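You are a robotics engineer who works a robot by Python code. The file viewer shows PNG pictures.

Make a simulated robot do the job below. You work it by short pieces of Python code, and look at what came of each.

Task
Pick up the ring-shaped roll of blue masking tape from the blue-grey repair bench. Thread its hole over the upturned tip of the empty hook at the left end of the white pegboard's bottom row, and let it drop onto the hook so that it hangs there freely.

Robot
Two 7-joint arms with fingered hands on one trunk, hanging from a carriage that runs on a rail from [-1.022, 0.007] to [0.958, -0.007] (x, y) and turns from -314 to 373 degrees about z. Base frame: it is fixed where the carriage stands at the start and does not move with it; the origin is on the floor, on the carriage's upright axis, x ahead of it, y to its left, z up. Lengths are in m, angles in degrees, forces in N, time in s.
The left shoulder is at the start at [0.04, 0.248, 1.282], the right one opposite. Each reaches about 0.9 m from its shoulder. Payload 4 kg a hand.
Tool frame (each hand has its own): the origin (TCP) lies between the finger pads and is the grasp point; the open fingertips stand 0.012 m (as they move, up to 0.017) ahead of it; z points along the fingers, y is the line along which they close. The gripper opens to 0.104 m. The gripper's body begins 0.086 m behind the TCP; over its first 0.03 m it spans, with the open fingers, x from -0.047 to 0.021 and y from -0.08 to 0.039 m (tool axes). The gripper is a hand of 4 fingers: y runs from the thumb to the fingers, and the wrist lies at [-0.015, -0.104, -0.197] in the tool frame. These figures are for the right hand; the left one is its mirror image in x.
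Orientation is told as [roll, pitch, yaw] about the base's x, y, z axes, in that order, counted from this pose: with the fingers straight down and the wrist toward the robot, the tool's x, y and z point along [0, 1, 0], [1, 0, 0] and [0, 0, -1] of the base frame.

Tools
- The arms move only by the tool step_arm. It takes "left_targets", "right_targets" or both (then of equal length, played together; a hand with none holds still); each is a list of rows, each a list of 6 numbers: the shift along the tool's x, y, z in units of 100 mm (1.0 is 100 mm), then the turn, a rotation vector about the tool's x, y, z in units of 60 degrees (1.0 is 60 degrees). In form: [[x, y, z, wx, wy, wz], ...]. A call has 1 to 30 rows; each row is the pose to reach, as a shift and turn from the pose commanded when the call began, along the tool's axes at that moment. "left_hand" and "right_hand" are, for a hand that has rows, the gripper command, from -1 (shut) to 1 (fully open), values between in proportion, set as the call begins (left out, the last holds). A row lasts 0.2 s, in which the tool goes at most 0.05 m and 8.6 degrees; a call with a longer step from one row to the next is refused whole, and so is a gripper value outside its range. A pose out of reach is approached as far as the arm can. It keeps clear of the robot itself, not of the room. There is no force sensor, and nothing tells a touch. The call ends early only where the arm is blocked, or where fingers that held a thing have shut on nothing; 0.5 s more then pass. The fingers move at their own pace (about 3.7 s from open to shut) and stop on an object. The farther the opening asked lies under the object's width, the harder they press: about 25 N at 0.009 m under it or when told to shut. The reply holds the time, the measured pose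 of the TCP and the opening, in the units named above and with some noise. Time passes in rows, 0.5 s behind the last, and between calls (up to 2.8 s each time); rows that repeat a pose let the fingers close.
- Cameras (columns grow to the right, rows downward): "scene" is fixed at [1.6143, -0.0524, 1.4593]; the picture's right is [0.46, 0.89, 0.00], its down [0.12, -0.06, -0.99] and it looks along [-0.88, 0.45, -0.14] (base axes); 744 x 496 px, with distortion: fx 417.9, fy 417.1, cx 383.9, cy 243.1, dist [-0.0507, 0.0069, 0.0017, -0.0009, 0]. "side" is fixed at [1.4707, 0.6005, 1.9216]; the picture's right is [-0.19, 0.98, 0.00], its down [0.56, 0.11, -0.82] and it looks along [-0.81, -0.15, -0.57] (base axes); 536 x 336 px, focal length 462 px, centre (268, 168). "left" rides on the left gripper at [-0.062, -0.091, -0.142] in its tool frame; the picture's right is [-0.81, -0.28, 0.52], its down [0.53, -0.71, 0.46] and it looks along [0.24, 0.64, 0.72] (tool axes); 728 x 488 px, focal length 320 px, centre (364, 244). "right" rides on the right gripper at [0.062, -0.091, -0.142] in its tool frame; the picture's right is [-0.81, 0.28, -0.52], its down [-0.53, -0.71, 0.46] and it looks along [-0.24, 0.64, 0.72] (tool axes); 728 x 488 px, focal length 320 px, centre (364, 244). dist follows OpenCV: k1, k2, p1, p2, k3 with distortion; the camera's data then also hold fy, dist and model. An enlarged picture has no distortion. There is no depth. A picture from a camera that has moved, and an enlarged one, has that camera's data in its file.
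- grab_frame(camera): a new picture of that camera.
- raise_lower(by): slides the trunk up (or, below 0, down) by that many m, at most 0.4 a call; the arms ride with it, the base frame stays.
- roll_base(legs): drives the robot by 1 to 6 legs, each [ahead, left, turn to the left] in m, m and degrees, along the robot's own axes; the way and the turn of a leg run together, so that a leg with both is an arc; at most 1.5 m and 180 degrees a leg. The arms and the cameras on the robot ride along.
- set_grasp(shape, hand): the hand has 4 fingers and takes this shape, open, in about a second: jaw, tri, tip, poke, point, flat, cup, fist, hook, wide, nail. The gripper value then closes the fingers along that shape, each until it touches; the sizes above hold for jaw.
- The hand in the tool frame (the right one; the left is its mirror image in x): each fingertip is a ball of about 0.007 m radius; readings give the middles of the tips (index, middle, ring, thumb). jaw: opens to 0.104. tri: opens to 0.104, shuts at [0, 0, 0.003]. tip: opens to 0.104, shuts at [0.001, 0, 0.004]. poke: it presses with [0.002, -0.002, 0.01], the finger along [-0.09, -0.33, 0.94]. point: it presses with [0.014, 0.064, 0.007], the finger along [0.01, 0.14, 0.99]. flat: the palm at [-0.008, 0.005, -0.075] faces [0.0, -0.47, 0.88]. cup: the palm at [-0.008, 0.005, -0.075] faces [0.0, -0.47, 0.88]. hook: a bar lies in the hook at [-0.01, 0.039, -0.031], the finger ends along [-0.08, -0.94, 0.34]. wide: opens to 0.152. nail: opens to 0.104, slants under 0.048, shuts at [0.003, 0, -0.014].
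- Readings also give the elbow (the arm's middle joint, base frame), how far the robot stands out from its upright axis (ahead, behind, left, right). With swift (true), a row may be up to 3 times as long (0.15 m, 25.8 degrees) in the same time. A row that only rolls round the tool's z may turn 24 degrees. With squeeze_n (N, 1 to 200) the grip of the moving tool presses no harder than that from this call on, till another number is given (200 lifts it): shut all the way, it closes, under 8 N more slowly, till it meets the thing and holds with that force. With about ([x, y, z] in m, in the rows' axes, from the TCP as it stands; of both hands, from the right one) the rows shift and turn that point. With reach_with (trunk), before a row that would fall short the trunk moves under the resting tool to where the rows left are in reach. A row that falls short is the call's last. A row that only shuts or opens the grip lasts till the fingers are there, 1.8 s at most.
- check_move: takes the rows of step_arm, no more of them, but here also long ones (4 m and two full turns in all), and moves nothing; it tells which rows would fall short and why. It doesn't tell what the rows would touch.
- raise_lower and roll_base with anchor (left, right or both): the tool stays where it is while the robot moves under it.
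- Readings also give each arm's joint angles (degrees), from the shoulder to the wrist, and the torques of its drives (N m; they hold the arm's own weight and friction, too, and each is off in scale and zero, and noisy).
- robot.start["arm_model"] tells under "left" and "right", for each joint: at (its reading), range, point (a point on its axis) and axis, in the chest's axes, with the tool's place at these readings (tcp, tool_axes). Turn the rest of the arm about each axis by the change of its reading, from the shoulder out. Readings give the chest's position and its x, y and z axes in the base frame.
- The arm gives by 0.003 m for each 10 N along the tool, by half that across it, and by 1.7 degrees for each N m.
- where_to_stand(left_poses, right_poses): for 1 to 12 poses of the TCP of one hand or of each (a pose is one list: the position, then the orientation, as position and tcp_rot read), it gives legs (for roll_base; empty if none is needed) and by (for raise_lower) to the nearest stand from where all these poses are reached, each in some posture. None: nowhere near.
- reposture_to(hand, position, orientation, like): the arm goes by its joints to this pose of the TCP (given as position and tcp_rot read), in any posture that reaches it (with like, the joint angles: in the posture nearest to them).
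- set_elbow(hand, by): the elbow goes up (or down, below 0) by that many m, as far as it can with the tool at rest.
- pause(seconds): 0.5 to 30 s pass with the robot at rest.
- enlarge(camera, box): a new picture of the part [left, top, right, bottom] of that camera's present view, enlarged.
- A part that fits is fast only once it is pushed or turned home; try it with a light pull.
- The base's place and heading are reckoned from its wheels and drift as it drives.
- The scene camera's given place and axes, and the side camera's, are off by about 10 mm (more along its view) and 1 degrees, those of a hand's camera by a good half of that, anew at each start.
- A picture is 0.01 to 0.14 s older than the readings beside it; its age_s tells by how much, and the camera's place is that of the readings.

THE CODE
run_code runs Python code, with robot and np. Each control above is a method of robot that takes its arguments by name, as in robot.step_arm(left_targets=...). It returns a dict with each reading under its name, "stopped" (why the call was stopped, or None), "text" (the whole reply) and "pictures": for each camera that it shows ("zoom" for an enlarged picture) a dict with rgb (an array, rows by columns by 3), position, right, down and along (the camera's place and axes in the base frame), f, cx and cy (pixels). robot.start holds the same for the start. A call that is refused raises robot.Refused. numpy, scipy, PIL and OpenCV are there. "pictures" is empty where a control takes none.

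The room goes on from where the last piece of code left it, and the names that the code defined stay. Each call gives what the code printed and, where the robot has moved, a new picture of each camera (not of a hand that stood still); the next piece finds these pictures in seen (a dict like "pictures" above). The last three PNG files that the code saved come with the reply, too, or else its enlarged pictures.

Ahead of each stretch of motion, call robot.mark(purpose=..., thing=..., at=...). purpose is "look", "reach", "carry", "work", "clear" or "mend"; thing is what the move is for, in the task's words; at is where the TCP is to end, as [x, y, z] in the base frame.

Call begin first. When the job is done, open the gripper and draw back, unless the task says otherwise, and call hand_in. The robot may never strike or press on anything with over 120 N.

Request:
begin()

```text
The code runs in /workdir/runs/start0.
time: 0.0
left_position: [0.5022, 0.3914, 1.066]
left_tcp_rot: [0.0, 0.0, 0.0]
left_grip_width: 0.1035
left_shape: jaw
left_fingertips: [[-0.0054, 0.0578, 0.0031], [0.0112, 0.0591, 0.0044], [0.0279, 0.0608, 0.0007], [0.0, -0.0588, 0.0021]]
left_joint angles: [12.2, 39.5, 10.2, 120.2, 40.2, -94.8, 11.7]
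left_joint torques: [10.72, 8.07, 4.93, 5.27, -0.02, 0.6, 0.06]
left_elbow: [0.124, 0.4587, 1.0491]
right_position: [0.6359, -0.0206, 1.2235]
right_tcp_rot: [0.1, -0.1, 0.0]
right_grip_width: 0.1036
right_shape: jaw
right_fingertips: [[0.0061, 0.0572, 0.0031], [-0.0108, 0.0585, 0.0041], [-0.0269, 0.0593, 0.0], [-0.0005, -0.0591, 0.0021]]
right_joint angles: [91.1, 17.5, -70.1, 81.5, -124.7, 91.5, -122.6]
right_joint torques: [18.75, -0.07, 9.24, 0.02, -0.41, -0.39, 0.15]
right_elbow: [0.3588, -0.3186, 1.2987]
trunk travel left (down, up): [-0.404, 0.359]
robot x, y, heading: [0.0019, -0.0016, 0.1]
stands out: [0.712, 0.094, 0.534, 0.396]
chest position: [0.0006, -0.0002, 1.283]
chest axes: [[1.0, 0.0, 0.0], [0.0, 1.0, 0.0], [0.0, 0.0, 1.0]]
at 0 s; pictures: scene, right, left, side
```

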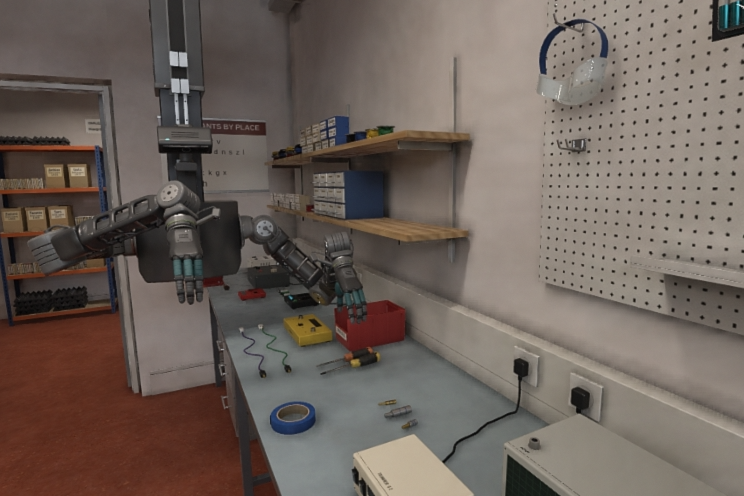

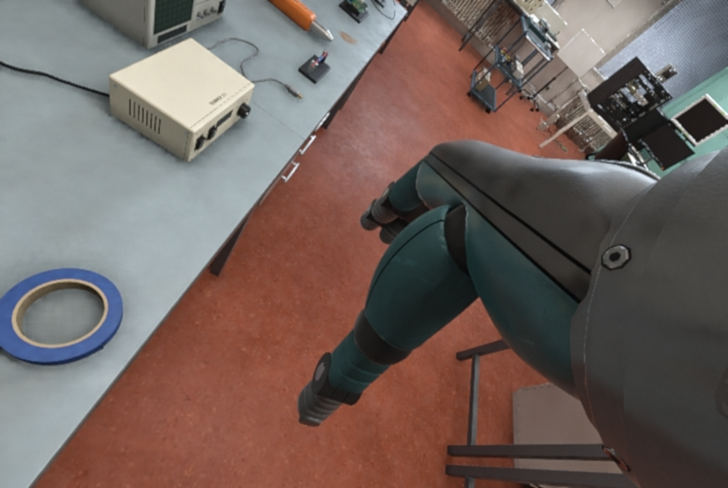

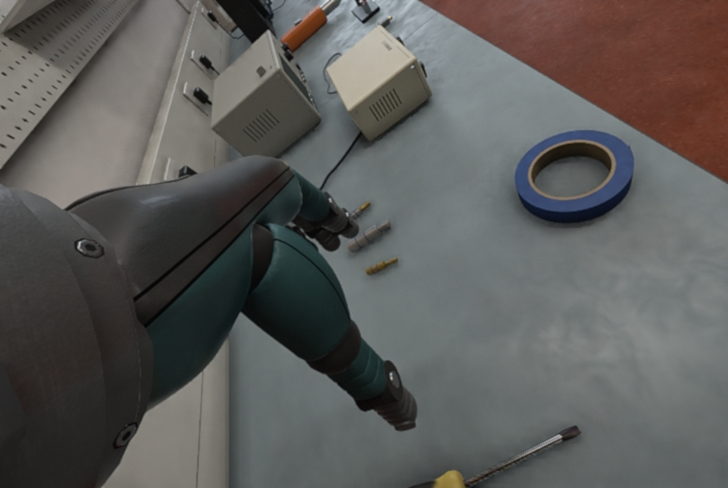

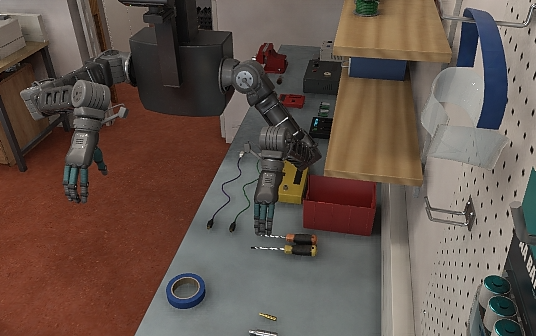

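```python
import pickle
from PIL import Image
S=robot.start
print(S.keys())
for k,p in S['pictures'].items():
    print(k,{a:b for a,b in p.items() if a!='rgb'})
print(S['arm_model'])
z1=robot.enlarge(camera='scene',box=[530,115,620,175])
z2=robot.enlarge(camera='side',box=[405,180,495,240])
z3=robot.enlarge(camera='scene',box=[500,0,744,340])
for z in (z1,z2,z3):
    print(z['text'])
    print({a:b for a,b in z['pictures']['zoom'].items() if a!='rgb'}, z['pictures']['zoom']['rgb'].shape)
```

```text
dict_keys(['stopped', 'text', 'time', 'left_position', 'left_tcp_rot', 'left_grip_width', 'left_shape', 'left_fingertips', 'left_joint angles', 'left_joint torques', 'left_elbow', 'right_position', 'right_tcp_rot', 'right_grip_width', 'right_shape', 'right_fingertips', 'right_joint angles', 'right_joint torques', 'right_elbow', 'trunk travel left (down, up)', 'robot x, y, heading', 'stands out', 'chest position', 'chest axes', 'pictures', 'arm_model'])
scene {'position': array([ 1.6143, -0.0524,  1.4593]), 'right': array([0.456, 0.89 , 0.   ]), 'down': array([ 0.1213, -0.0621, -0.9907]), 'along': array([-0.8817,  0.4517, -0.1363]), 'f': 417.9, 'cx': 383.9, 'cy': 243.1, 'fy': 417.1, 'dist': array([-0.0507,  0.0069,  0.0017, -0.0009,  0.    ]), 'model': 'radial', 'age_s': 0.109}
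right {'position': array([0.5445, 0.0432, 1.3662]), 'right': array([ 0.2765, -0.8108,  0.5158]), 'down': array([-0.7132, -0.5329, -0.4554]), 'along': array([ 0.6442, -0.2418, -0.7257]), 'f': 319.9, 'cx': 364.0, 'cy': 244.0, 'age_s': 0.018}
left {'position': array([0.4097, 0.3303, 1.2075]), 'right': array([-0.2748, -0.8107, -0.517 ]), 'down': array([-0.7133,  0.5325, -0.4558]), 'along': array([ 0.6448,  0.2436, -0.7246]), 'f': 319.9, 'cx': 364.0, 'cy': 244.0, 'age_s': 0.022}
side {'position': array([1.4707, 0.6005, 1.9216]), 'right': array([-0.1882,  0.9821,  0.    ]), 'down': array([ 0.5578,  0.1069, -0.8231]), 'along': array([-0.8084, -0.1549, -0.5679]), 'f': 461.6, 'cx': 268.0, 'cy': 168.0, 'age_s': 0.069}
{'left': {'at': [12.19, 39.52, 10.24, 120.18, 40.18, -94.8, 11.66], 'range': [[-66.0, 170.0], [-23.0, 147.0], [-147.0, 147.0], [2.0, 144.0], [-164.0, 164.0], [-115.0, 115.0], [-172.0, 172.0]], 'point': [[0.04, 0.1765, 0.0], [0.04, 0.2483, 0.0], [0.0558, 0.3102, -0.0734], [0.1217, 0.459, -0.2349], [0.2225, 0.4554, -0.1764], [0.3968, 0.4072, -0.0201], [0.4299, 0.4072, -0.064]], 'axis': [[0.0, -1.0, 0.0], [0.9775, 0.0, 0.2111], [-0.1628, -0.6363, 0.754], [0.3059, -0.7591, -0.5746], [-0.7291, 0.2013, -0.6541], [-0.1614, -0.9794, -0.1216], [-0.6018, 0.0, 0.7986]], 'slides': [False, False, False, False, False, False, False], 'tcp': [0.5012, 0.3922, -0.2173], 'tool_axes': [[0.0, 1.0, 0.0], [1.0, 0.0, 0.0], [0.0, 0.0, -1.0]]}, 'right': {'at': [91.09, 17.47, -70.07, 81.45, -124.74, 91.49, -122.61], 'range': [[-66.0, 170.0], [-23.0, 147.0], [-147.0, 147.0], [2.0, 144.0], [-164.0, 164.0], [-115.0, 115.0], [-172.0, 172.0]], 'point': [[0.04, -0.1765, 0.0], [0.04, -0.2483, 0.0], [0.1328, -0.2775, 0.0018], [0.3579, -0.3181, 0.0166], [0.4323, -0.2366, 0.0543], [0.5313, -0.0353, 0.1368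], [0.5644, -0.0352, 0.0929]], 'axis': [[0.0, -1.0, 0.0], [0.019, 0.0, -0.9998], [0.9537, -0.3001, 0.0181], [-0.1202, -0.3251, 0.938], [0.4143, 0.8422, 0.345], [-0.6729, 0.5387, -0.5069], [0.6018, 0.0003, -0.7986]], 'slides': [False, False, False, False, False, False, False], 'tcp': [0.6358, -0.0202, -0.0605], 'tool_axes': [[-0.0004, 1.0, 0.0001], [1.0, 0.0004, 0.0], [0.0, 0.0001, -1.0]]}}
7.89 times; it has an f, cx and cy of its own
{'position': array([ 1.6143, -0.0524,  1.4593]), 'right': array([0.456, 0.89 , 0.   ]), 'down': array([ 0.1213, -0.0621, -0.9907]), 'along': array([-0.8817,  0.4517, -0.1363]), 'f': 3296.8, 'cx': -1163.2, 'cy': 1041.2, 'age_s': 0.109} (500, 744, 3)
5.60 times; it has an f, cx and cy of its own
{'position': array([1.4707, 0.6005, 1.9216]), 'right': array([-0.1882,  0.9821,  0.    ]), 'down': array([ 0.5578,  0.1069, -0.8231]), 'along': array([-0.8084, -0.1549, -0.5679]), 'f': 2584.8, 'cx': -751.2, 'cy': -67.2, 'age_s': 0.069} (336, 536, 3)
1.39 times; it has an f, cx and cy of its own
{'position': array([ 1.6143, -0.0524,  1.4593]), 'right': array([0.456, 0.89 , 0.   ]), 'down': array([ 0.1213, -0.0621, -0.9907]), 'along': array([-0.8817,  0.4517, -0.1363]), 'f': 582.1, 'cx': 176.4, 'cy': 360.3, 'age_s': 0.109} (500, 744, 3)
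at 0 s; pictures: 002_zoom.png, 003_zoom.png, 004_zoom.png
```

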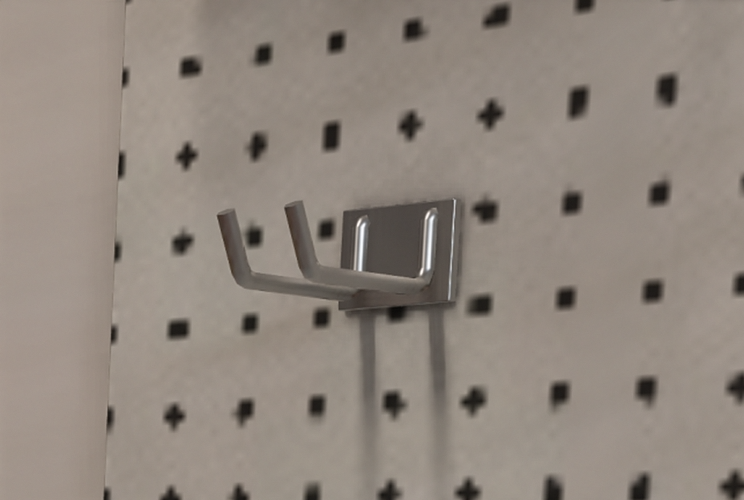

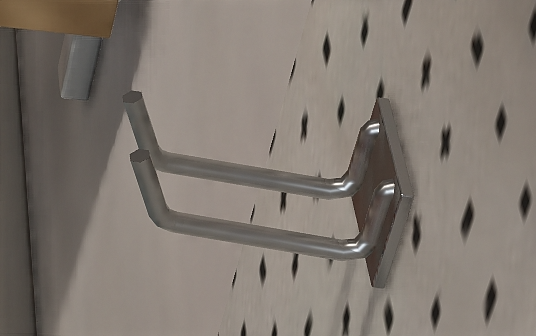

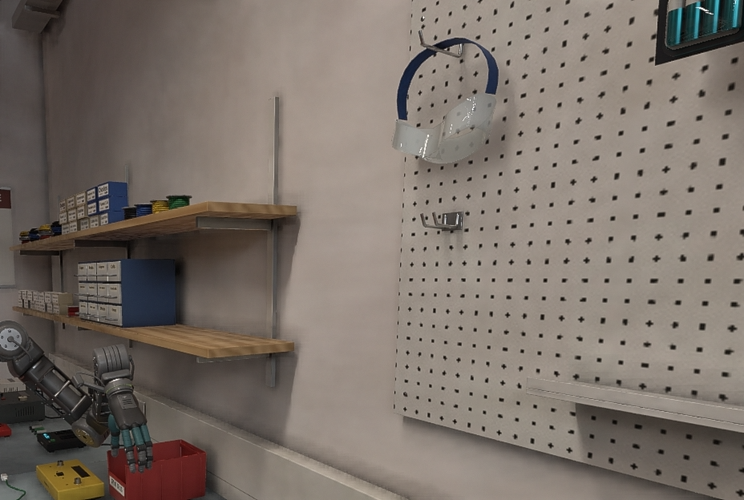

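```python
import cv2
from scipy.spatial.transform import Rotation as Rot
from scipy.optimize import least_squares
np.set_printoptions(precision=4,suppress=True,linewidth=150)
def ray(p,u,v):
    fy=p.get('fy',p['f'])
    if 'dist' in p:
        K=np.array([[p['f'],0,p['cx']],[0,fy,p['cy']],[0,0,1]])
        x,y=cv2.undistortPoints(np.array([[[u,v]]],float),K,np.array(p['dist']))[0,0]
    else:
        x=(u-p['cx'])/p['f'];y=(v-p['cy'])/fy
    d=p['along']+x*p['right']+y*p['down']
    return np.array(p['position']),d/np.linalg.norm(d)
def proj(p,X):
    X=np.atleast_2d(X)-p['position']
    z=X@p['along'];x=X@p['right']/z;y=X@p['down']/z
    if 'dist' in p:
        k1,k2,p1,p2,k3=p['dist'];r2=x*x+y*y
        g=1+k1*r2+k2*r2*r2
        x,y=x*g+2*p1*x*y+p2*(r2+2*x*x),y*g+p1*(r2+2*y*y)+2*p2*x*y
    return np.stack([p['cx']+p['f']*x,p['cy']+p.get('fy',p['f'])*y],1)
def tri(*rs):
    A=np.zeros((3,3));b=np.zeros(3)
    for o,d in rs:
        M=np.eye(3)-np.outer(d,d);A+=M;b+=M@o
    X=np.linalg.solve(A,b)
    return X,[float(np.linalg.norm(np.cross(X-o,d))) for o,d in rs]
Z1=z1['pictures']['zoom'];Z2=z2['pictures']['zoom'];Z3=z3['pictures']['zoom']
for n,a,b in [('tipL',(226,212),(132,96)),('tipR',(294,204),(140,156)),('bendL',(245,280),(154,162)),('bendR',(312,273),(162,219)),('baseR',(425,284),(358,250)),('plateTR',(455,200),(404,196)),('plateBR',(449,302),(374,287)),('plateTL',(344,211),(378,98))]:
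    print(n,tri(ray(Z1,*a),ray(Z2,*b)))
t1=robot.enlarge(camera='scene',box=[253,390,333,445])['pictures']['zoom']
t2=robot.enlarge(camera='side',box=[146,265,226,317])['pictures']['zoom']
t3=robot.enlarge(camera='left',box=[490,118,660,232])['pictures']['zoom']
t4=robot.enlarge(camera='right',box=[0,255,180,375])['pictures']['zoom']
W=Image.new('RGB',(1488,1000))
for i,t in enumerate((t1,t2,t3,t4)):
    W.paste(Image.fromarray(t['rgb']),((i%2)*744,(i//2)*500))
W.save('tapes.png')
```

```text
tipL (array([0.9702, 0.7084, 1.5572]), [0.005953930521395048, 0.005953930521394906])
tipR (array([0.9923, 0.7082, 1.5573]), [0.0059055564395568, 0.0059055564395569735])
bendL (array([0.9709, 0.7166, 1.5395]), [0.005956423638482212, 0.0059564236384818305])
bendR (array([0.9923, 0.7165, 1.5398]), [0.005618661935754524, 0.005618661935754791])
baseR (array([0.9943, 0.7589, 1.5389]), [0.005232240289808982, 0.005232240289809153])
plateTR (array([1.    , 0.7621, 1.5606]), [0.0058128198686116924, 0.005812819868611455])
plateBR (array([0.9997, 0.7625, 1.5337]), [0.0055398728390098585, 0.005539872839009879])
plateTL (array([0.965 , 0.7621, 1.5608]), [0.0061173801979777015, 0.006117380197977293])
at 0 s; pictures: tapes.png
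```

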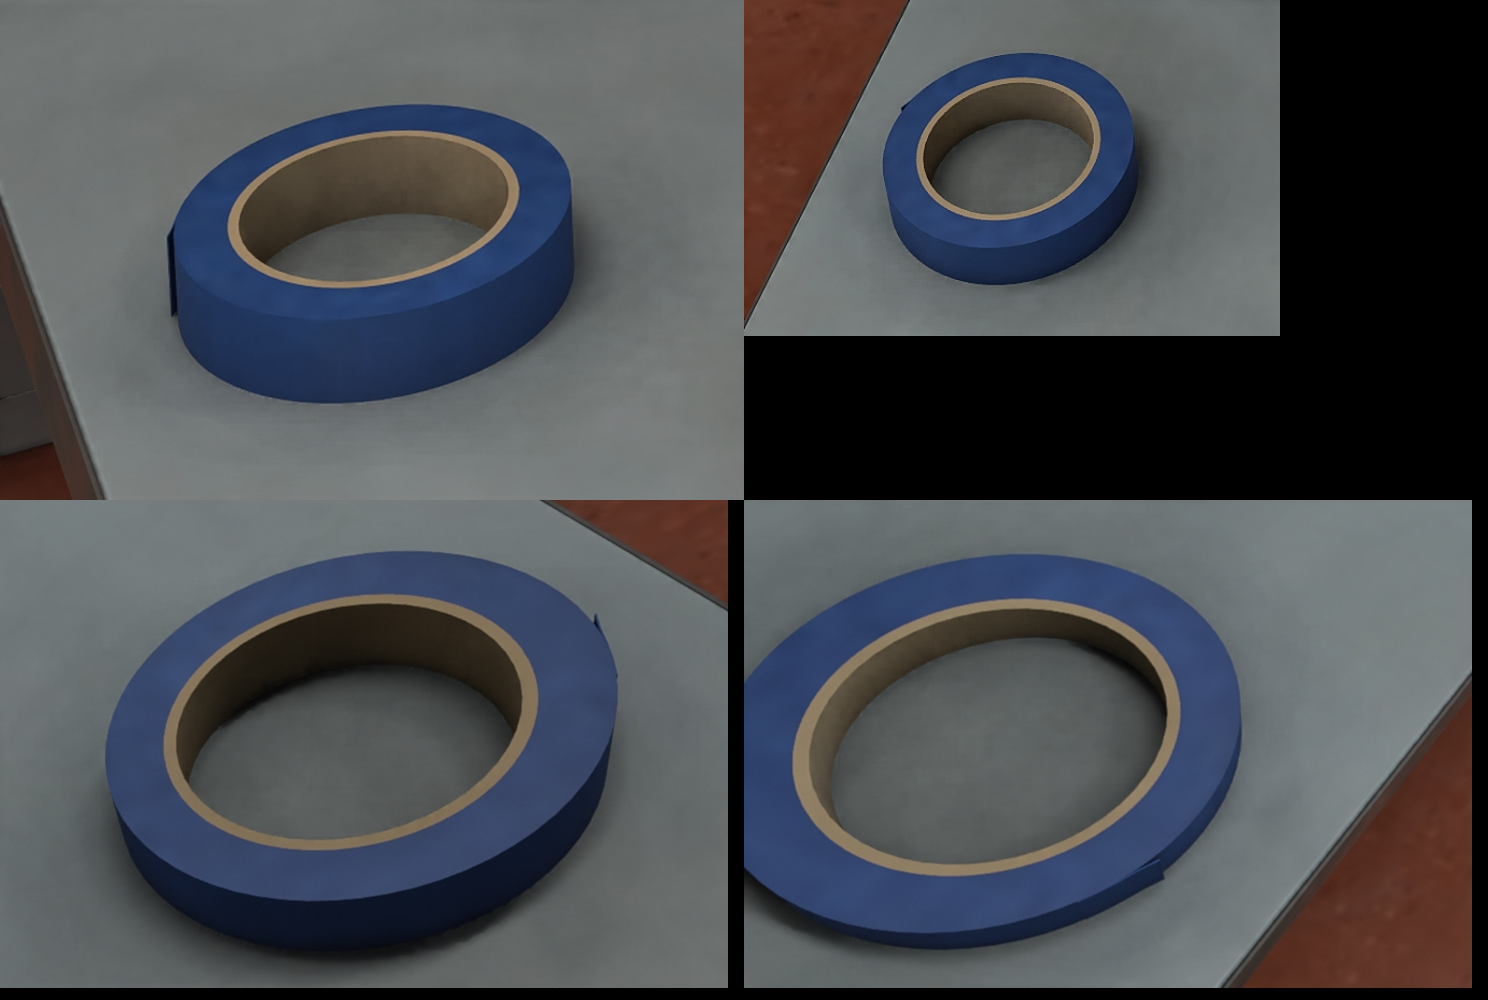

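```python
def core_pts(t):
    im=t['rgb'].astype(float)
    hsv=cv2.cvtColor(t['rgb'],cv2.COLOR_RGB2HSV)
    blue=((im[...,2]-im[...,0])>12)&(hsv[...,1]>70)
    blue=cv2.morphologyEx(blue.astype(np.uint8),cv2.MORPH_OPEN,np.ones((3,3),np.uint8))
    cs,h=cv2.findContours(blue,cv2.RETR_CCOMP,cv2.CHAIN_APPROX_NONE)
    cs=sorted(cs,key=cv2.contourArea,reverse=True)
    return cs[0][:,0,:].astype(float),cs[1][:,0,:].astype(float)
T=[t1,t2,t3,t4]
inner=[];outer=[]
for t in T:
    o,i=core_pts(t);inner.append(i);outer.append(o)
    print(cv2.fitEllipse(i.astype(np.float32)))
def onplane(p,uv,z):
    out=[]
    for u,v in uv:
        o,d=ray(p,u,v);out.append(o+d*(z-o[2])/d[2])
    return np.array(out)
def circ(P):
    A=np.c_[2*P[:,:2],np.ones(len(P))];s=np.linalg.lstsq(A,(P[:,:2]**2).sum(1),rcond=None)[0]
    r=np.sqrt(s[2]+s[0]**2+s[1]**2);return s[:2],r,np.std(np.linalg.norm(P[:,:2]-s[:2],axis=1))
rs=[]
for t,i in zip(T,inner):
    c,r,e=circ(onplane(t,i[::5],0.88));print(c,r,e)
    d=np.r_[c,0.88]-t['position'];rs.append((t['position'],d/np.linalg.norm(d)))
print(tri(*rs));print(tri(*rs[2:]));print(tri(*rs[:2]))
```

```text
((372.95355224609375, 208.71395874023438), (153.74160766601562, 296.62713623046875), 80.27872467041016)
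((263.9239807128906, 148.40310668945312), (140.74942016601562, 188.83795166015625), 74.64064025878906)
((350.39434814453125, 221.72108459472656), (250.82217407226562, 382.458984375), 77.26472473144531)
((241.9450225830078, 236.96717834472656), (270.34002685546875, 396.8462219238281), 75.6972885131836)
[0.6191 0.1944] 0.04230729035203112 0.00046188269905301805
[0.6308 0.1967] 0.041205198046627596 0.00018003544272975422
[0.6294 0.1919] 0.03990206567764883 9.92352963187945e-05
[0.6313 0.1951] 0.04101127848233195 0.00010117269682685795
(array([0.6293, 0.1941, 0.8825]), [0.0034447297578148834, 0.003953209214772422, 0.0018278454911923986, 0.0015650181090541373])
(array([0.6296, 0.1935, 0.8821]), [0.0015985993875660789, 0.001598599387566006])
(array([0.6288, 0.1946, 0.8822]), [0.0036635904126999315, 0.003663590412699856])
at 0 s; pictures: none, as the robot has not moved
```

```python
R0=np.array([[0,1,0],[1,0,0],[0,0,-1]],float).T
def Rof(rpy): return Rot.from_euler('xyz',rpy,degrees=True).as_matrix()@R0
def rpyof(R): return Rot.from_matrix(R@R0.T).as_euler('xyz',degrees=True)
def tips(r,h): return np.array(r[h+'_position'])+np.array(r[h+'_fingertips'])@Rof(r[h+'_tcp_rot']).T
f1=robot.enlarge(camera='scene',box=[145,250,235,310])['pictures']['zoom']
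f2=robot.enlarge(camera='scene',box=[305,275,395,335])['pictures']['zoom']
f3=robot.enlarge(camera='side',box=[35,145,135,210])['pictures']['zoom']
f4=robot.enlarge(camera='side',box=[215,180,315,245])['pictures']['zoom']
W=Image.new('RGB',(1488,1000))
for i,(t,h) in enumerate(((f1,'right'),(f2,'left'),(f3,'right'),(f4,'left'))):
    im=t['rgb'].copy()
    uv=proj(t,tips(S,h));print(uv)
    for u,v in uv: cv2.circle(im,(int(u),int(v)),3,(255,255,0),-1)
    W.paste(Image.fromarray(im),((i%2)*744,(i//2)*500))
W.save('f.png')
```

```text
[[442.7865 426.7656]
 [370.934  440.3086]
 [299.6973 433.6036]
 [392.8993 327.173 ]]
[[387.9495 430.5997]
 [433.9478 427.996 ]
 [480.0836 411.8192]
 [280.0571 332.614 ]]
[[240.8115 283.879 ]
 [206.9277 283.0654]
 [172.6108 273.2966]
 [346.6901 141.1717]]
[[208.9705 271.821 ]
 [239.3482 279.3796]
 [269.875  280.4413]
 [262.2563 133.4691]]
at 0 s; pictures: f.png
```

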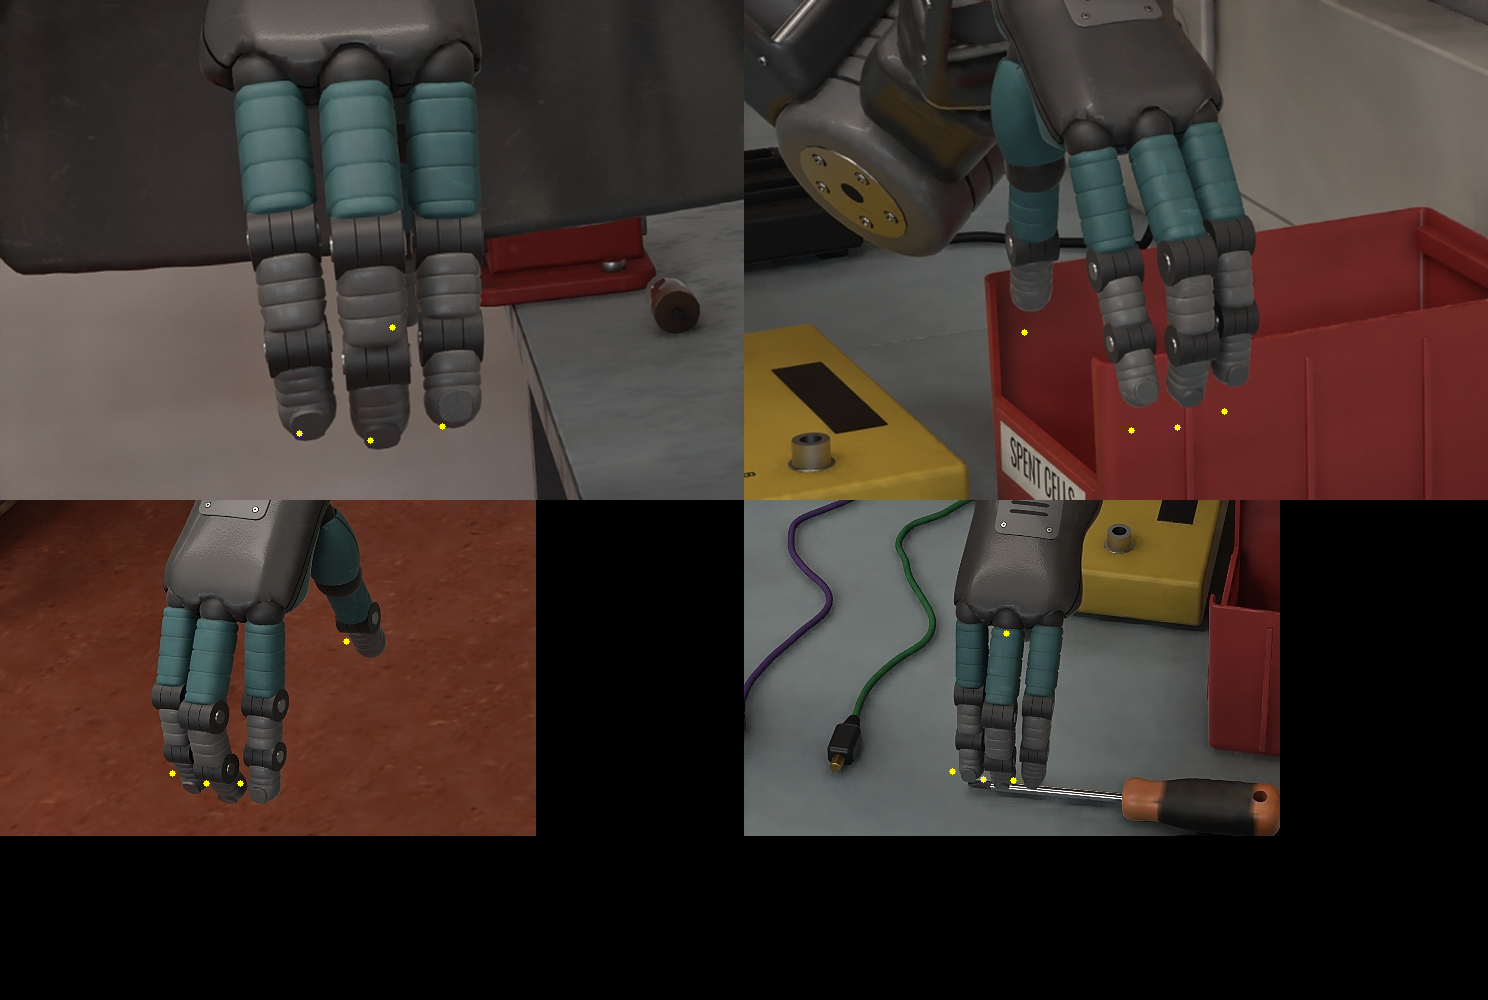

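```python
g1=robot.enlarge(camera='scene',box=[490,5,655,115])['pictures']['zoom']
g2=robot.enlarge(camera='scene',box=[320,120,510,250])['pictures']['zoom']
g3=robot.enlarge(camera='side',box=[356,60,536,175])['pictures']['zoom']
g4=robot.enlarge(camera='side',box=[270,40,510,195])['pictures']['zoom']
W=Image.new('RGB',(1488,840))
for i,t in enumerate((g1,g2,g3,g4)):
    W.paste(Image.fromarray(t['rgb']),((i%2)*744,(i//2)*500))
W.save('g.png')
h1=robot.enlarge(camera='left',box=[200,170,590,440])['pictures']['zoom']
im=h1['rgb'].copy()
uv=proj(h1,tips(S,'left'));print(uv)
for u,v in uv: cv2.circle(im,(int(u),int(v)),3,(255,255,0),-1)
Image.fromarray(im).resize((1456,976)).save('h.png')
```

```text
[[276.5724 102.434 ]
 [243.028  125.5002]
 [202.5797 141.0925]
 [371.4926 437.6686]]
at 0 s; pictures: g.png, h.png
```

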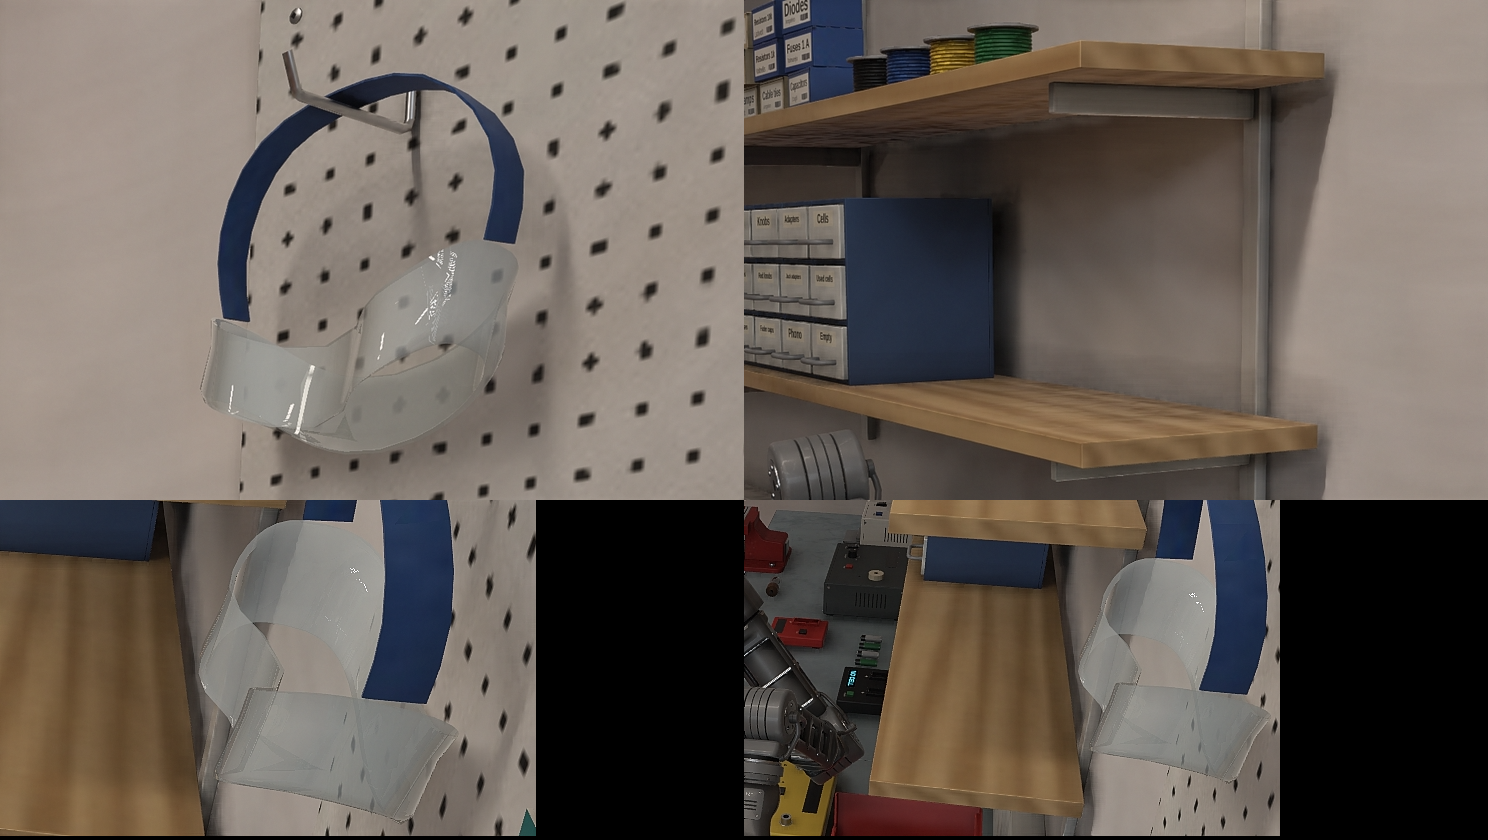

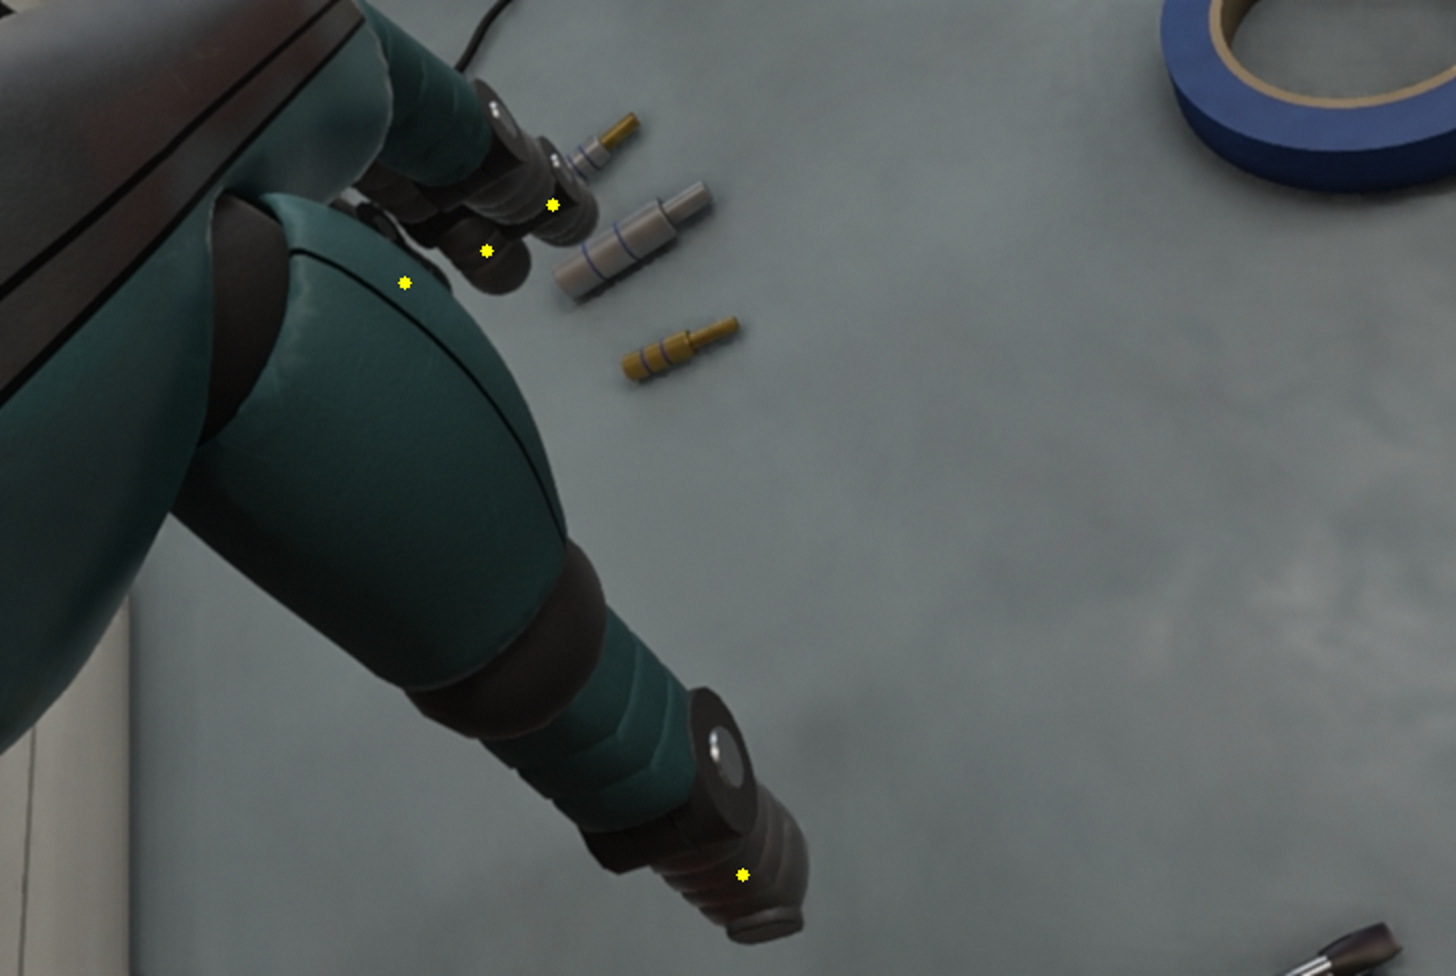

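```python
def corr(p,x):
    # x: 3 shift (camera axes), 3 rotvec (camera axes)
    C=np.stack([p['right'],p['down'],p['along']],1)
    U,_,Vt=np.linalg.svd(C);C=U@Vt
    q=dict(p);q['position']=p['position']+C@x[:3]
    C2=C@Rot.from_rotvec(x[3:]).as_matrix()
    q['right'],q['down'],q['along']=C2.T
    return q
CAM={'scene':0,'side':1,'left':2,'right':3}
tl,tr=tips(S,'left'),tips(S,'right')
known=[('scene',f1,tr[0],(452,400)),('scene',f1,tr[1],(380,420)),('scene',f1,tr[2],(307,411)),
('scene',f2,tl[0],(395,385)),('scene',f2,tl[1],(444,386)),('scene',f2,tl[2],(488,366)),('scene',f2,tl[3],(287,291)),
('side',f3,tr[0],(263,286)),('side',f3,tr[1],(230,286)),('side',f3,tr[3],(370,142)),
('side',f4,tl[0],(228,269)),('side',f4,tl[1],(258,276)),('side',f4,tl[2],(289,274)),
('left',h1,tl[0],(283,107)),('left',h1,tl[1],(249,131)),('left',h1,tl[3],(378,444))]
free={'tipL':[('scene',Z1,(226,212)),('side',Z2,(132,96))],'tipR':[('scene',Z1,(294,204)),('side',Z2,(140,156))],
'bendL':[('scene',Z1,(245,280)),('side',Z2,(154,162))],'bendR':[('scene',Z1,(312,273)),('side',Z2,(162,219))],
'baseR':[('scene',Z1,(425,284)),('side',Z2,(358,250))],'plateTR':[('scene',Z1,(455,200)),('side',Z2,(404,196))],
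'plateBR':[('scene',Z1,(449,302)),('side',Z2,(374,287))],'plateTL':[('scene',Z1,(344,211)),('side',Z2,(378,98))],
'shelfLoF':[('scene',g2,(339,443)),('side',g4,(126,282))],'shelfLoB':[('scene',g2,(573,424)),('side',g4,(339,303))],
'shelfHiF':[('scene',g2,(337,40)),('side',g4,(147,13))],'shelfHiB':[('scene',g2,(581,53)),('side',g4,(402,29))],
'strapR':[('scene',g1,(485,240)),('side',g3,(362,198))],'gogFR':[('scene',g1,(365,305)),('side',g3,(249,188))],'gogFRb':[('scene',g1,(351,385)),('side',g3,(217,279))],
'gogFL':[('scene',g1,(201,390)),('side',g3,(199,166))]}
rings=[(c,t,i[::12]) for c,t,i in zip(['scene','side','left','right'],T,inner)]
def rays(p,uv):
    d=p['along'][None]+((uv[:,0]-p['cx'])/p['f'])[:,None]*p['right']+((uv[:,1]-p['cy'])/p['f'])[:,None]*p['down']
    return d
def bundle():
    names=list(free)
    X0=[tri(*[ray(p,*uv) for c,p,uv in free[n]])[0] for n in names]
    x0=np.r_[np.zeros(24),0.63,0.194,0.88,0.041,np.ravel(X0)]
    def res(x):
        cs=x[:24].reshape(4,6);r=[]
        for k in range(4):
            s=1 if k<2 else 0.55
            r+=list(cs[k]/(s*np.array([.006,.006,.012,.01,.01,.01])))
        for c,p,X,uv in known:
            q=corr(p,cs[CAM[c]]);dist=(X-q['position'])@q['along']
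            r+=list((proj(q,X)[0]-uv)/q['f']*dist/0.0015)
        for j,n in enumerate(names):
            X=x[28+3*j:31+3*j]
            for c,p,uv in free[n]:
                q=corr(p,cs[CAM[c]]);dist=(X-q['position'])@q['along']
                r+=list((proj(q,X)[0]-uv)/q['f']*dist/(0.004 if n.startswith('gog') else 0.001))
        for c,p,uv in rings:
            q=corr(p,cs[CAM[c]]);d=rays(q,uv);P=q['position']+d*((x[26]-q['position'][2])/d[:,2])[:,None]
            r+=list((np.linalg.norm(P[:,:2]-x[24:26],axis=1)-x[27])/0.0004*np.sqrt(8/len(uv)))
        return np.array(r)
    s=least_squares(res,x0,x_scale=0.01)
    cov=np.linalg.inv(s.jac.T@s.jac);sd=np.sqrt(np.diag(cov))
    print('cost',s.cost);print(s.x[:24].reshape(4,6));print('ring',s.x[24:28],sd[24:28])
    P={n:s.x[28+3*j:31+3*j] for j,n in enumerate(names)}
    for j,n in enumerate(names):print(n,P[n],sd[28+3*j:31+3*j])
    return s.x[:24].reshape(4,6),s.x[24:28],P
CS,ring,P=bundle()
def cc(c,p): return corr(p,CS[CAM[c]])
def drawring(im,q,c,R,r,col):
    a=np.linspace(0,2*np.pi,90);X=c+r*(np.cos(a)[:,None]*R[:,0]+np.sin(a)[:,None]*R[:,1])
    for u,v in proj(q,X): cv2.circle(im,(int(round(u)),int(round(v))),1,col,-1)
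W=Image.new('RGB',(1488,1000))
for i,(c,t) in enumerate(zip(['scene','side','left','right'],T)):
    im=t['rgb'].copy();q=cc(c,t)
    for dz in (0,-0.024):
        for r in (0.038,0.055): drawring(im,q,ring[:3]+[0,0,dz],np.eye(3),r,(255,255,0) if dz==0 else (255,0,0))
    W.paste(Image.fromarray(im),((i%2)*744,(i//2)*500))
W.save('tapes.png')
```

```text
cost 16.936901129793373
[[-0.0019 -0.0022  0.0022 -0.0146  0.0011  0.0092]
 [-0.003  -0.0055 -0.0031 -0.0058 -0.0048  0.0043]
 [-0.0025 -0.0021 -0.0056  0.0026  0.0054 -0.0001]
 [ 0.006   0.0027  0.0027 -0.0022  0.0069 -0.0036]]
ring [0.6339 0.1848 0.8767 0.0412] [0.001  0.0006 0.001  0.0001]
tipL [0.9632 0.709  1.5461] [0.0026 0.0026 0.0019]
tipR [0.9854 0.7089 1.5462] [0.0026 0.0026 0.0019]
bendL [0.964  0.7172 1.528 ] [0.0026 0.0026 0.0019]
bendR [0.9855 0.7171 1.5284] [0.0026 0.0026 0.002 ]
baseR [0.9867 0.7607 1.5267] [0.0026 0.0027 0.002 ]
plateTR [0.992  0.7645 1.5486] [0.0026 0.0027 0.002 ]
plateBR [0.9921 0.7644 1.5214] [0.0026 0.0027 0.002 ]
plateTL [0.9568 0.7644 1.5488] [0.0027 0.0027 0.002 ]
shelfLoF [0.5738 0.5554 1.3009] [0.0025 0.0013 0.0014]
shelfLoB [0.5736 0.7791 1.3017] [0.0028 0.0018 0.0016]
shelfHiF [0.5705 0.5555 1.6002] [0.003  0.0017 0.0013]
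shelfHiB [0.5727 0.7794 1.6003] [0.0033 0.0021 0.0015]
strapR [1.0498 0.7209 1.7018] [0.0028 0.003  0.0021]
gogFR [1.0089 0.6934 1.6799] [0.0053 0.0047 0.0034]
gogFRb [1.0098 0.688  1.6416] [0.0053 0.0046 0.0035]
gogFL [0.9271 0.6831 1.6511] [0.0058 0.0045 0.0034]
at 0 s; pictures: tapes.png
```

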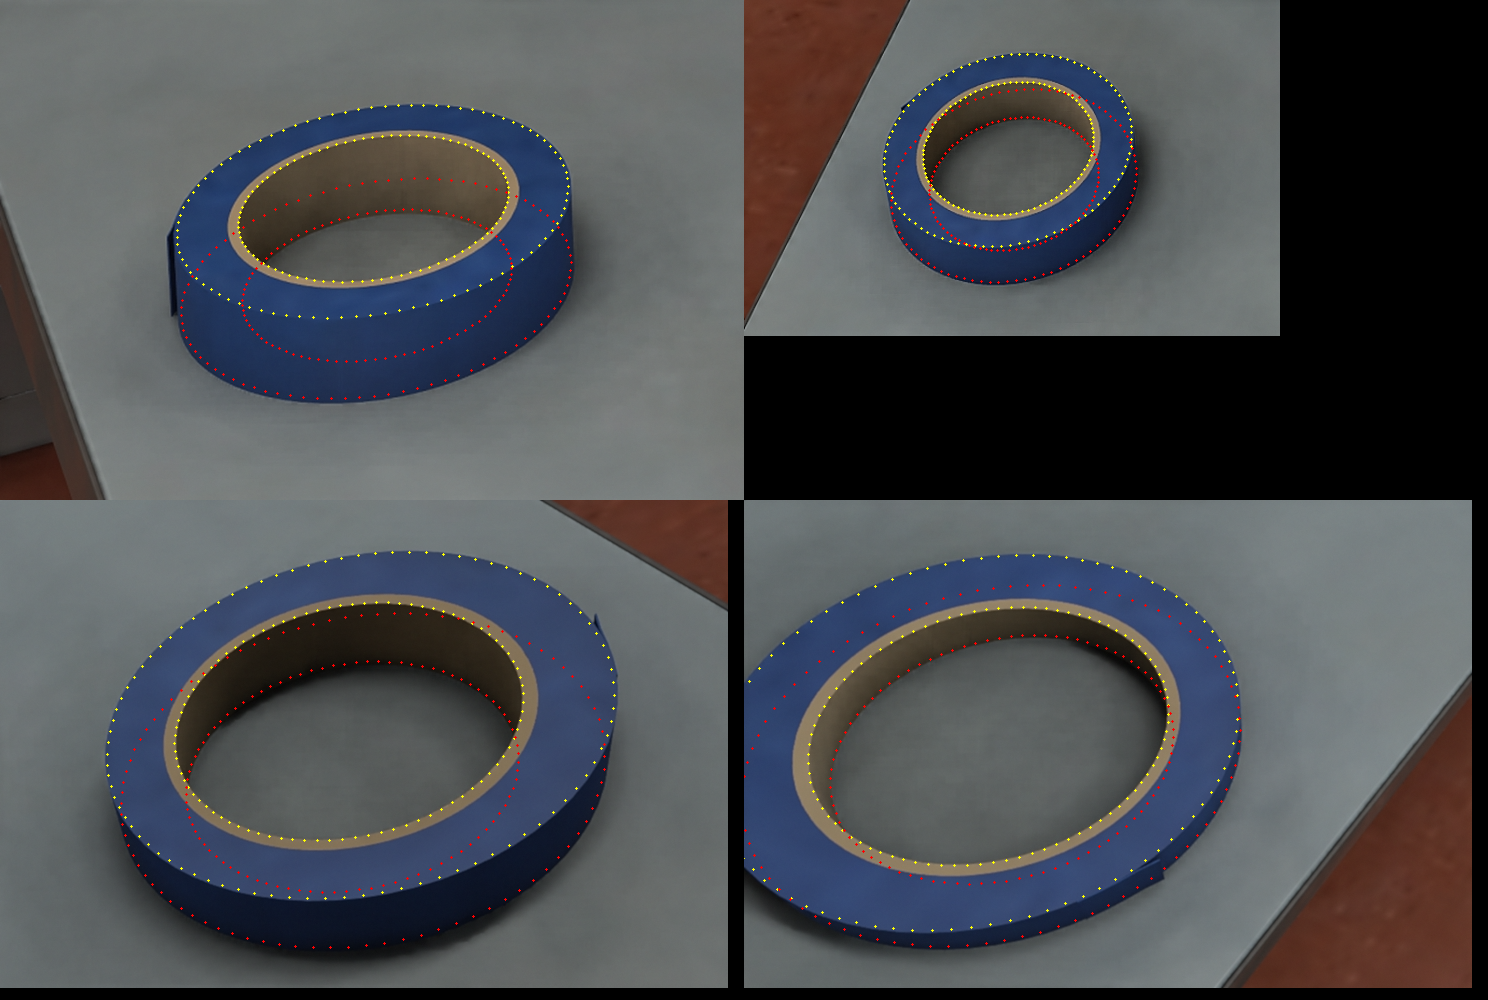

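```python
AM=S['arm_model']['left']
qa=np.array(AM['at']);PT=np.array(AM['point']);AX=np.array(AM['axis']);RG=np.array(AM['range'])
def fk(q):
    R=np.eye(3);t=np.zeros(3);pts=[]
    for i in range(7):
        pts.append(R@PT[i]+t)
        Ri=Rot.from_rotvec(AX[i]/np.linalg.norm(AX[i])*np.radians(q[i]-qa[i])).as_matrix()
        t=t+R@(PT[i]-Ri@PT[i]);R=R@Ri
    return R@np.array(AM['tcp'])+t,R@np.array(AM['tool_axes']).T,np.array(pts)
def ik(p,R,q0):
    def f(q):
        a,B,_=fk(q)
        return np.r_[(a-p)*1000,Rot.from_matrix(B@R.T).as_rotvec()*300,(q-q0)*0.05*np.array([2,2,1.5,1,.7,.7,.7]),(q-RG.mean(1))/(RG[:,1]-RG[:,0])*1.5]
    s=least_squares(f,np.clip(q0,RG[:,0]+.1,RG[:,1]-.1),bounds=(RG[:,0],RG[:,1]));return s.x,np.linalg.norm(s.fun[:6])
def Rhang(phi):
    z=np.array([0,1.,0]);y=np.array([np.cos(np.radians(phi)),0,np.sin(np.radians(phi))]);return np.stack([np.cross(y,z),y,z],1)
def slerp(Ra,Rb,s): return Ra@Rot.from_rotvec(s*Rot.from_matrix(Ra.T@Rb).as_rotvec()).as_matrix()
chest=np.array([0,0,1.283])
def sim(way,q):
    p0,Ra,_=fk(q)
    for p,Rb in way:
        p=np.array(p)-chest;worst=0
        for s in np.linspace(0,1,9)[1:]:
            q,e=ik(p0+(p-p0)*s,slerp(Ra,Rb,s),q);worst=max(worst,e)
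        print('  ',p+chest,np.round(q),'elbow',fk(q)[2][3]+chest,'err',round(worst,2))
        p0,Ra=p,Rb
    return q
for phi in (0,30,60):
  for dx in (0.5,):
    print(phi,dx,rpyof(Rhang(phi)))
    sim([((0.634,0.18,0.87),R0),((0.62,0.2,0.97),R0),((0.974-dx,0.47,1.45),Rhang(phi)),((0.974-dx,0.74,1.525),Rhang(phi))],qa.copy())
```

```text
0 0.5 [90.  0.  0.]
   [0.634 0.18  0.87 ] [ 28.  18. -29.  86.  12. -69.  28.] elbow [0.2099 0.3363 1.0191] err 0.02
   [0.62 0.2  0.97] [ 31.  22. -25.  98.  17. -83.  26.] elbow [0.2212 0.3579 1.0352] err 0.0
   [0.474 0.47  1.45 ] [ 54.  21.  -6. 123. -38. -99. -76.] elbow [0.3049 0.3596 1.1291] err 0.13
   [0.474 0.74  1.525] [ 68.  35.  19.  93. -15. -74. -91.] elbow [0.2913 0.4429 1.2107] err 0.01
30 0.5 [ 90. -30.   0.]
   [0.634 0.18  0.87 ] [ 28.  18. -29.  86.  12. -69.  28.] elbow [0.2099 0.3363 1.0191] err 0.02
   [0.62 0.2  0.97] [ 31.  22. -25.  98.  17. -83.  26.] elbow [0.2212 0.3579 1.0352] err 0.0
   [0.474 0.47  1.45 ] [ 46.  36. -12. 126. -41. -90. -36.] elbow [0.2544 0.4325 1.1206] err 0.01
   [0.474 0.74  1.525] [ 51.  48.  15.  98. -15. -58. -46.] elbow [0.2225 0.4944 1.1718] err 0.01
60 0.5 [ 90. -60.   0.]
   [0.634 0.18  0.87 ] [ 28.  18. -29.  86.  12. -69.  28.] elbow [0.2099 0.3363 1.0191] err 0.02
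   [0.62 0.2  0.97] [ 31.  22. -25.  98.  17. -83.  26.] elbow [0.2212 0.3579 1.0352] err 0.0
   [0.474 0.47  1.45 ] [ 41.  35. -14. 123. -63. -81.  -3.] elbow [0.24   0.4284 1.0991] err 0.01
   [0.474 0.74  1.525] [ 45.  47.  14.  96. -42. -48.   1.] elbow [0.2138 0.4913 1.1526] err 0.01
at 0 s; pictures: none, as the robot has not moved
```

```python
from scipy.interpolate import BSpline
cmd={'p':np.array([0.502,0.3917,1.066]),'R':R0.copy()}
def rows_of(poses):
    return [list(np.r_[cmd['R'].T@(np.array(p)-cmd['p'])/0.1,np.degrees(Rot.from_matrix(cmd['R'].T@R).as_rotvec())/60]) for p,R in poses]
def bez(cp,s):
    cp=[np.array(c,float) for c in cp]
    while len(cp)>1: cp=[a+(b-a)*s for a,b in zip(cp[:-1],cp[1:])]
    return cp[0]
def ease(n): return (1-np.cos(np.pi*np.arange(1,n+1)/n))/2
def go(poses,**k):
    global last
    last=robot.step_arm(left_targets=[[float(v) for v in r] for r in rows_of(poses)],**k)
    cmd['p'],cmd['R']=np.array(poses[-1][0]),poses[-1][1]
    print(last['stopped']);print({a:last[a] for a in last if a.startswith('left') or a.startswith('chest p') or a=='time'})
    return last
hover=np.array([0.634,0.180,0.915])
path=[(bez([cmd['p'],(0.58,0.27,1.05),(0.634,0.180,1.0),hover],s),R0) for s in ease(13)]
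print(robot.check_move(left_targets=rows_of(path))['text'])
robot.mark(purpose='reach',thing='roll of blue masking tape',at=[0.634,0.180,0.865])
r=robot.set_grasp(shape='wide',hand='left');print(r['left_fingertips'],r['left_grip_width'],r['left_position'])
go(path,left_hand=0.8)
```

```text
every row is in reach
left fingertips at the last pose, as now bent (base frame): [[0.691, 0.175, 0.911], [0.692, 0.192, 0.91], [0.693, 0.209, 0.914], [0.574, 0.181, 0.912]]
[[-0.0061, 0.0824, -0.0138], [0.0111, 0.0801, -0.0119], [0.0273, 0.0792, -0.013], [0.0001, -0.0835, -0.0151]] 0.1498 [0.5022, 0.3915, 1.066]
None
{'time': 4.0, 'left_position': [0.6343, 0.18, 0.9141], 'left_tcp_rot': [0.0, 0.0, 0.0], 'left_grip_width': 0.1364, 'left_shape': 'wide', 'left_fingertips': [[-0.0061, 0.0751, -0.0073], [0.0114, 0.0756, -0.0065], [0.028, 0.0757, -0.0105], [-0.0002, -0.0769, -0.0077]], 'left_joint angles': [29.2, 17.6, -26.1, 90.2, 12.5, -75.6, 25.8], 'left_joint torques': [15.46, 0.06, 4.06, 7.89, -0.21, 0.57, 0.09], 'left_elbow': [0.2185, 0.3305, 1.0216], "left joints allow a turn about the tool's z of": [110.0, -120.0], 'chest position': [0.0006, -0.0002, 1.283]}
at 4 s; pictures: scene, left, side
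```

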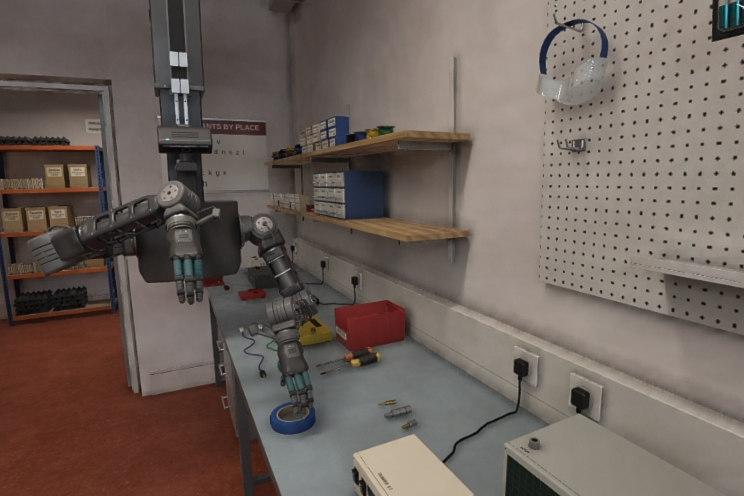

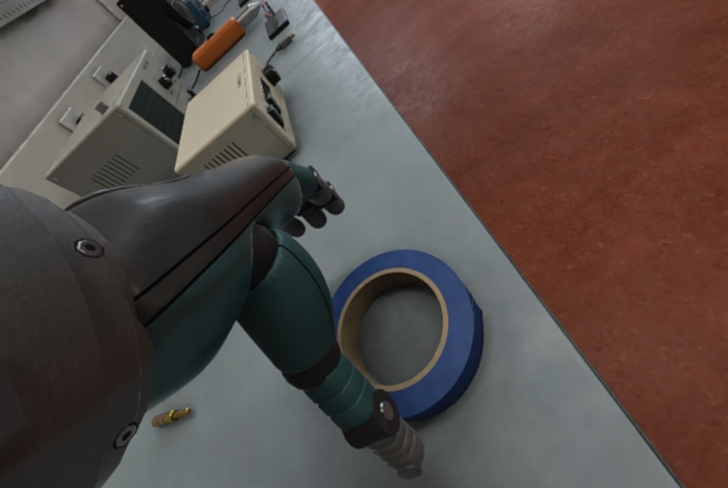

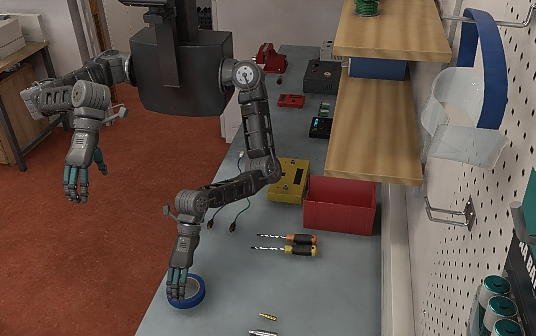

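```python
a1=robot.enlarge(camera='scene',box=[245,375,345,442])['pictures']['zoom']
a2=robot.enlarge(camera='side',box=[136,252,236,317])['pictures']['zoom']
a3=robot.enlarge(camera='left',box=[160,170,630,485])['pictures']['zoom']
a4=robot.enlarge(camera='right',box=[0,190,330,410])['pictures']['zoom']
hov=last
W=Image.new('RGB',(1488,1000))
for i,(c,t) in enumerate(zip(['scene','side','left','right'],(a1,a2,a3,a4))):
    im=t['rgb'].copy();q=cc(c,t)
    for dz in (0,-0.025):
        for r in (0.038,0.0555): drawring(im,q,ring[:3]+[0,0,dz],np.eye(3),r,(255,255,0) if dz==0 else (255,0,0))
    for u,v in proj(q,tips(last,'left')): cv2.circle(im,(int(u),int(v)),3,(0,255,0),-1)
    W.paste(Image.fromarray(im),((i%2)*744,(i//2)*500))
W.save('tapes.png')
```

```text
at 4 s; pictures: tapes.png
```

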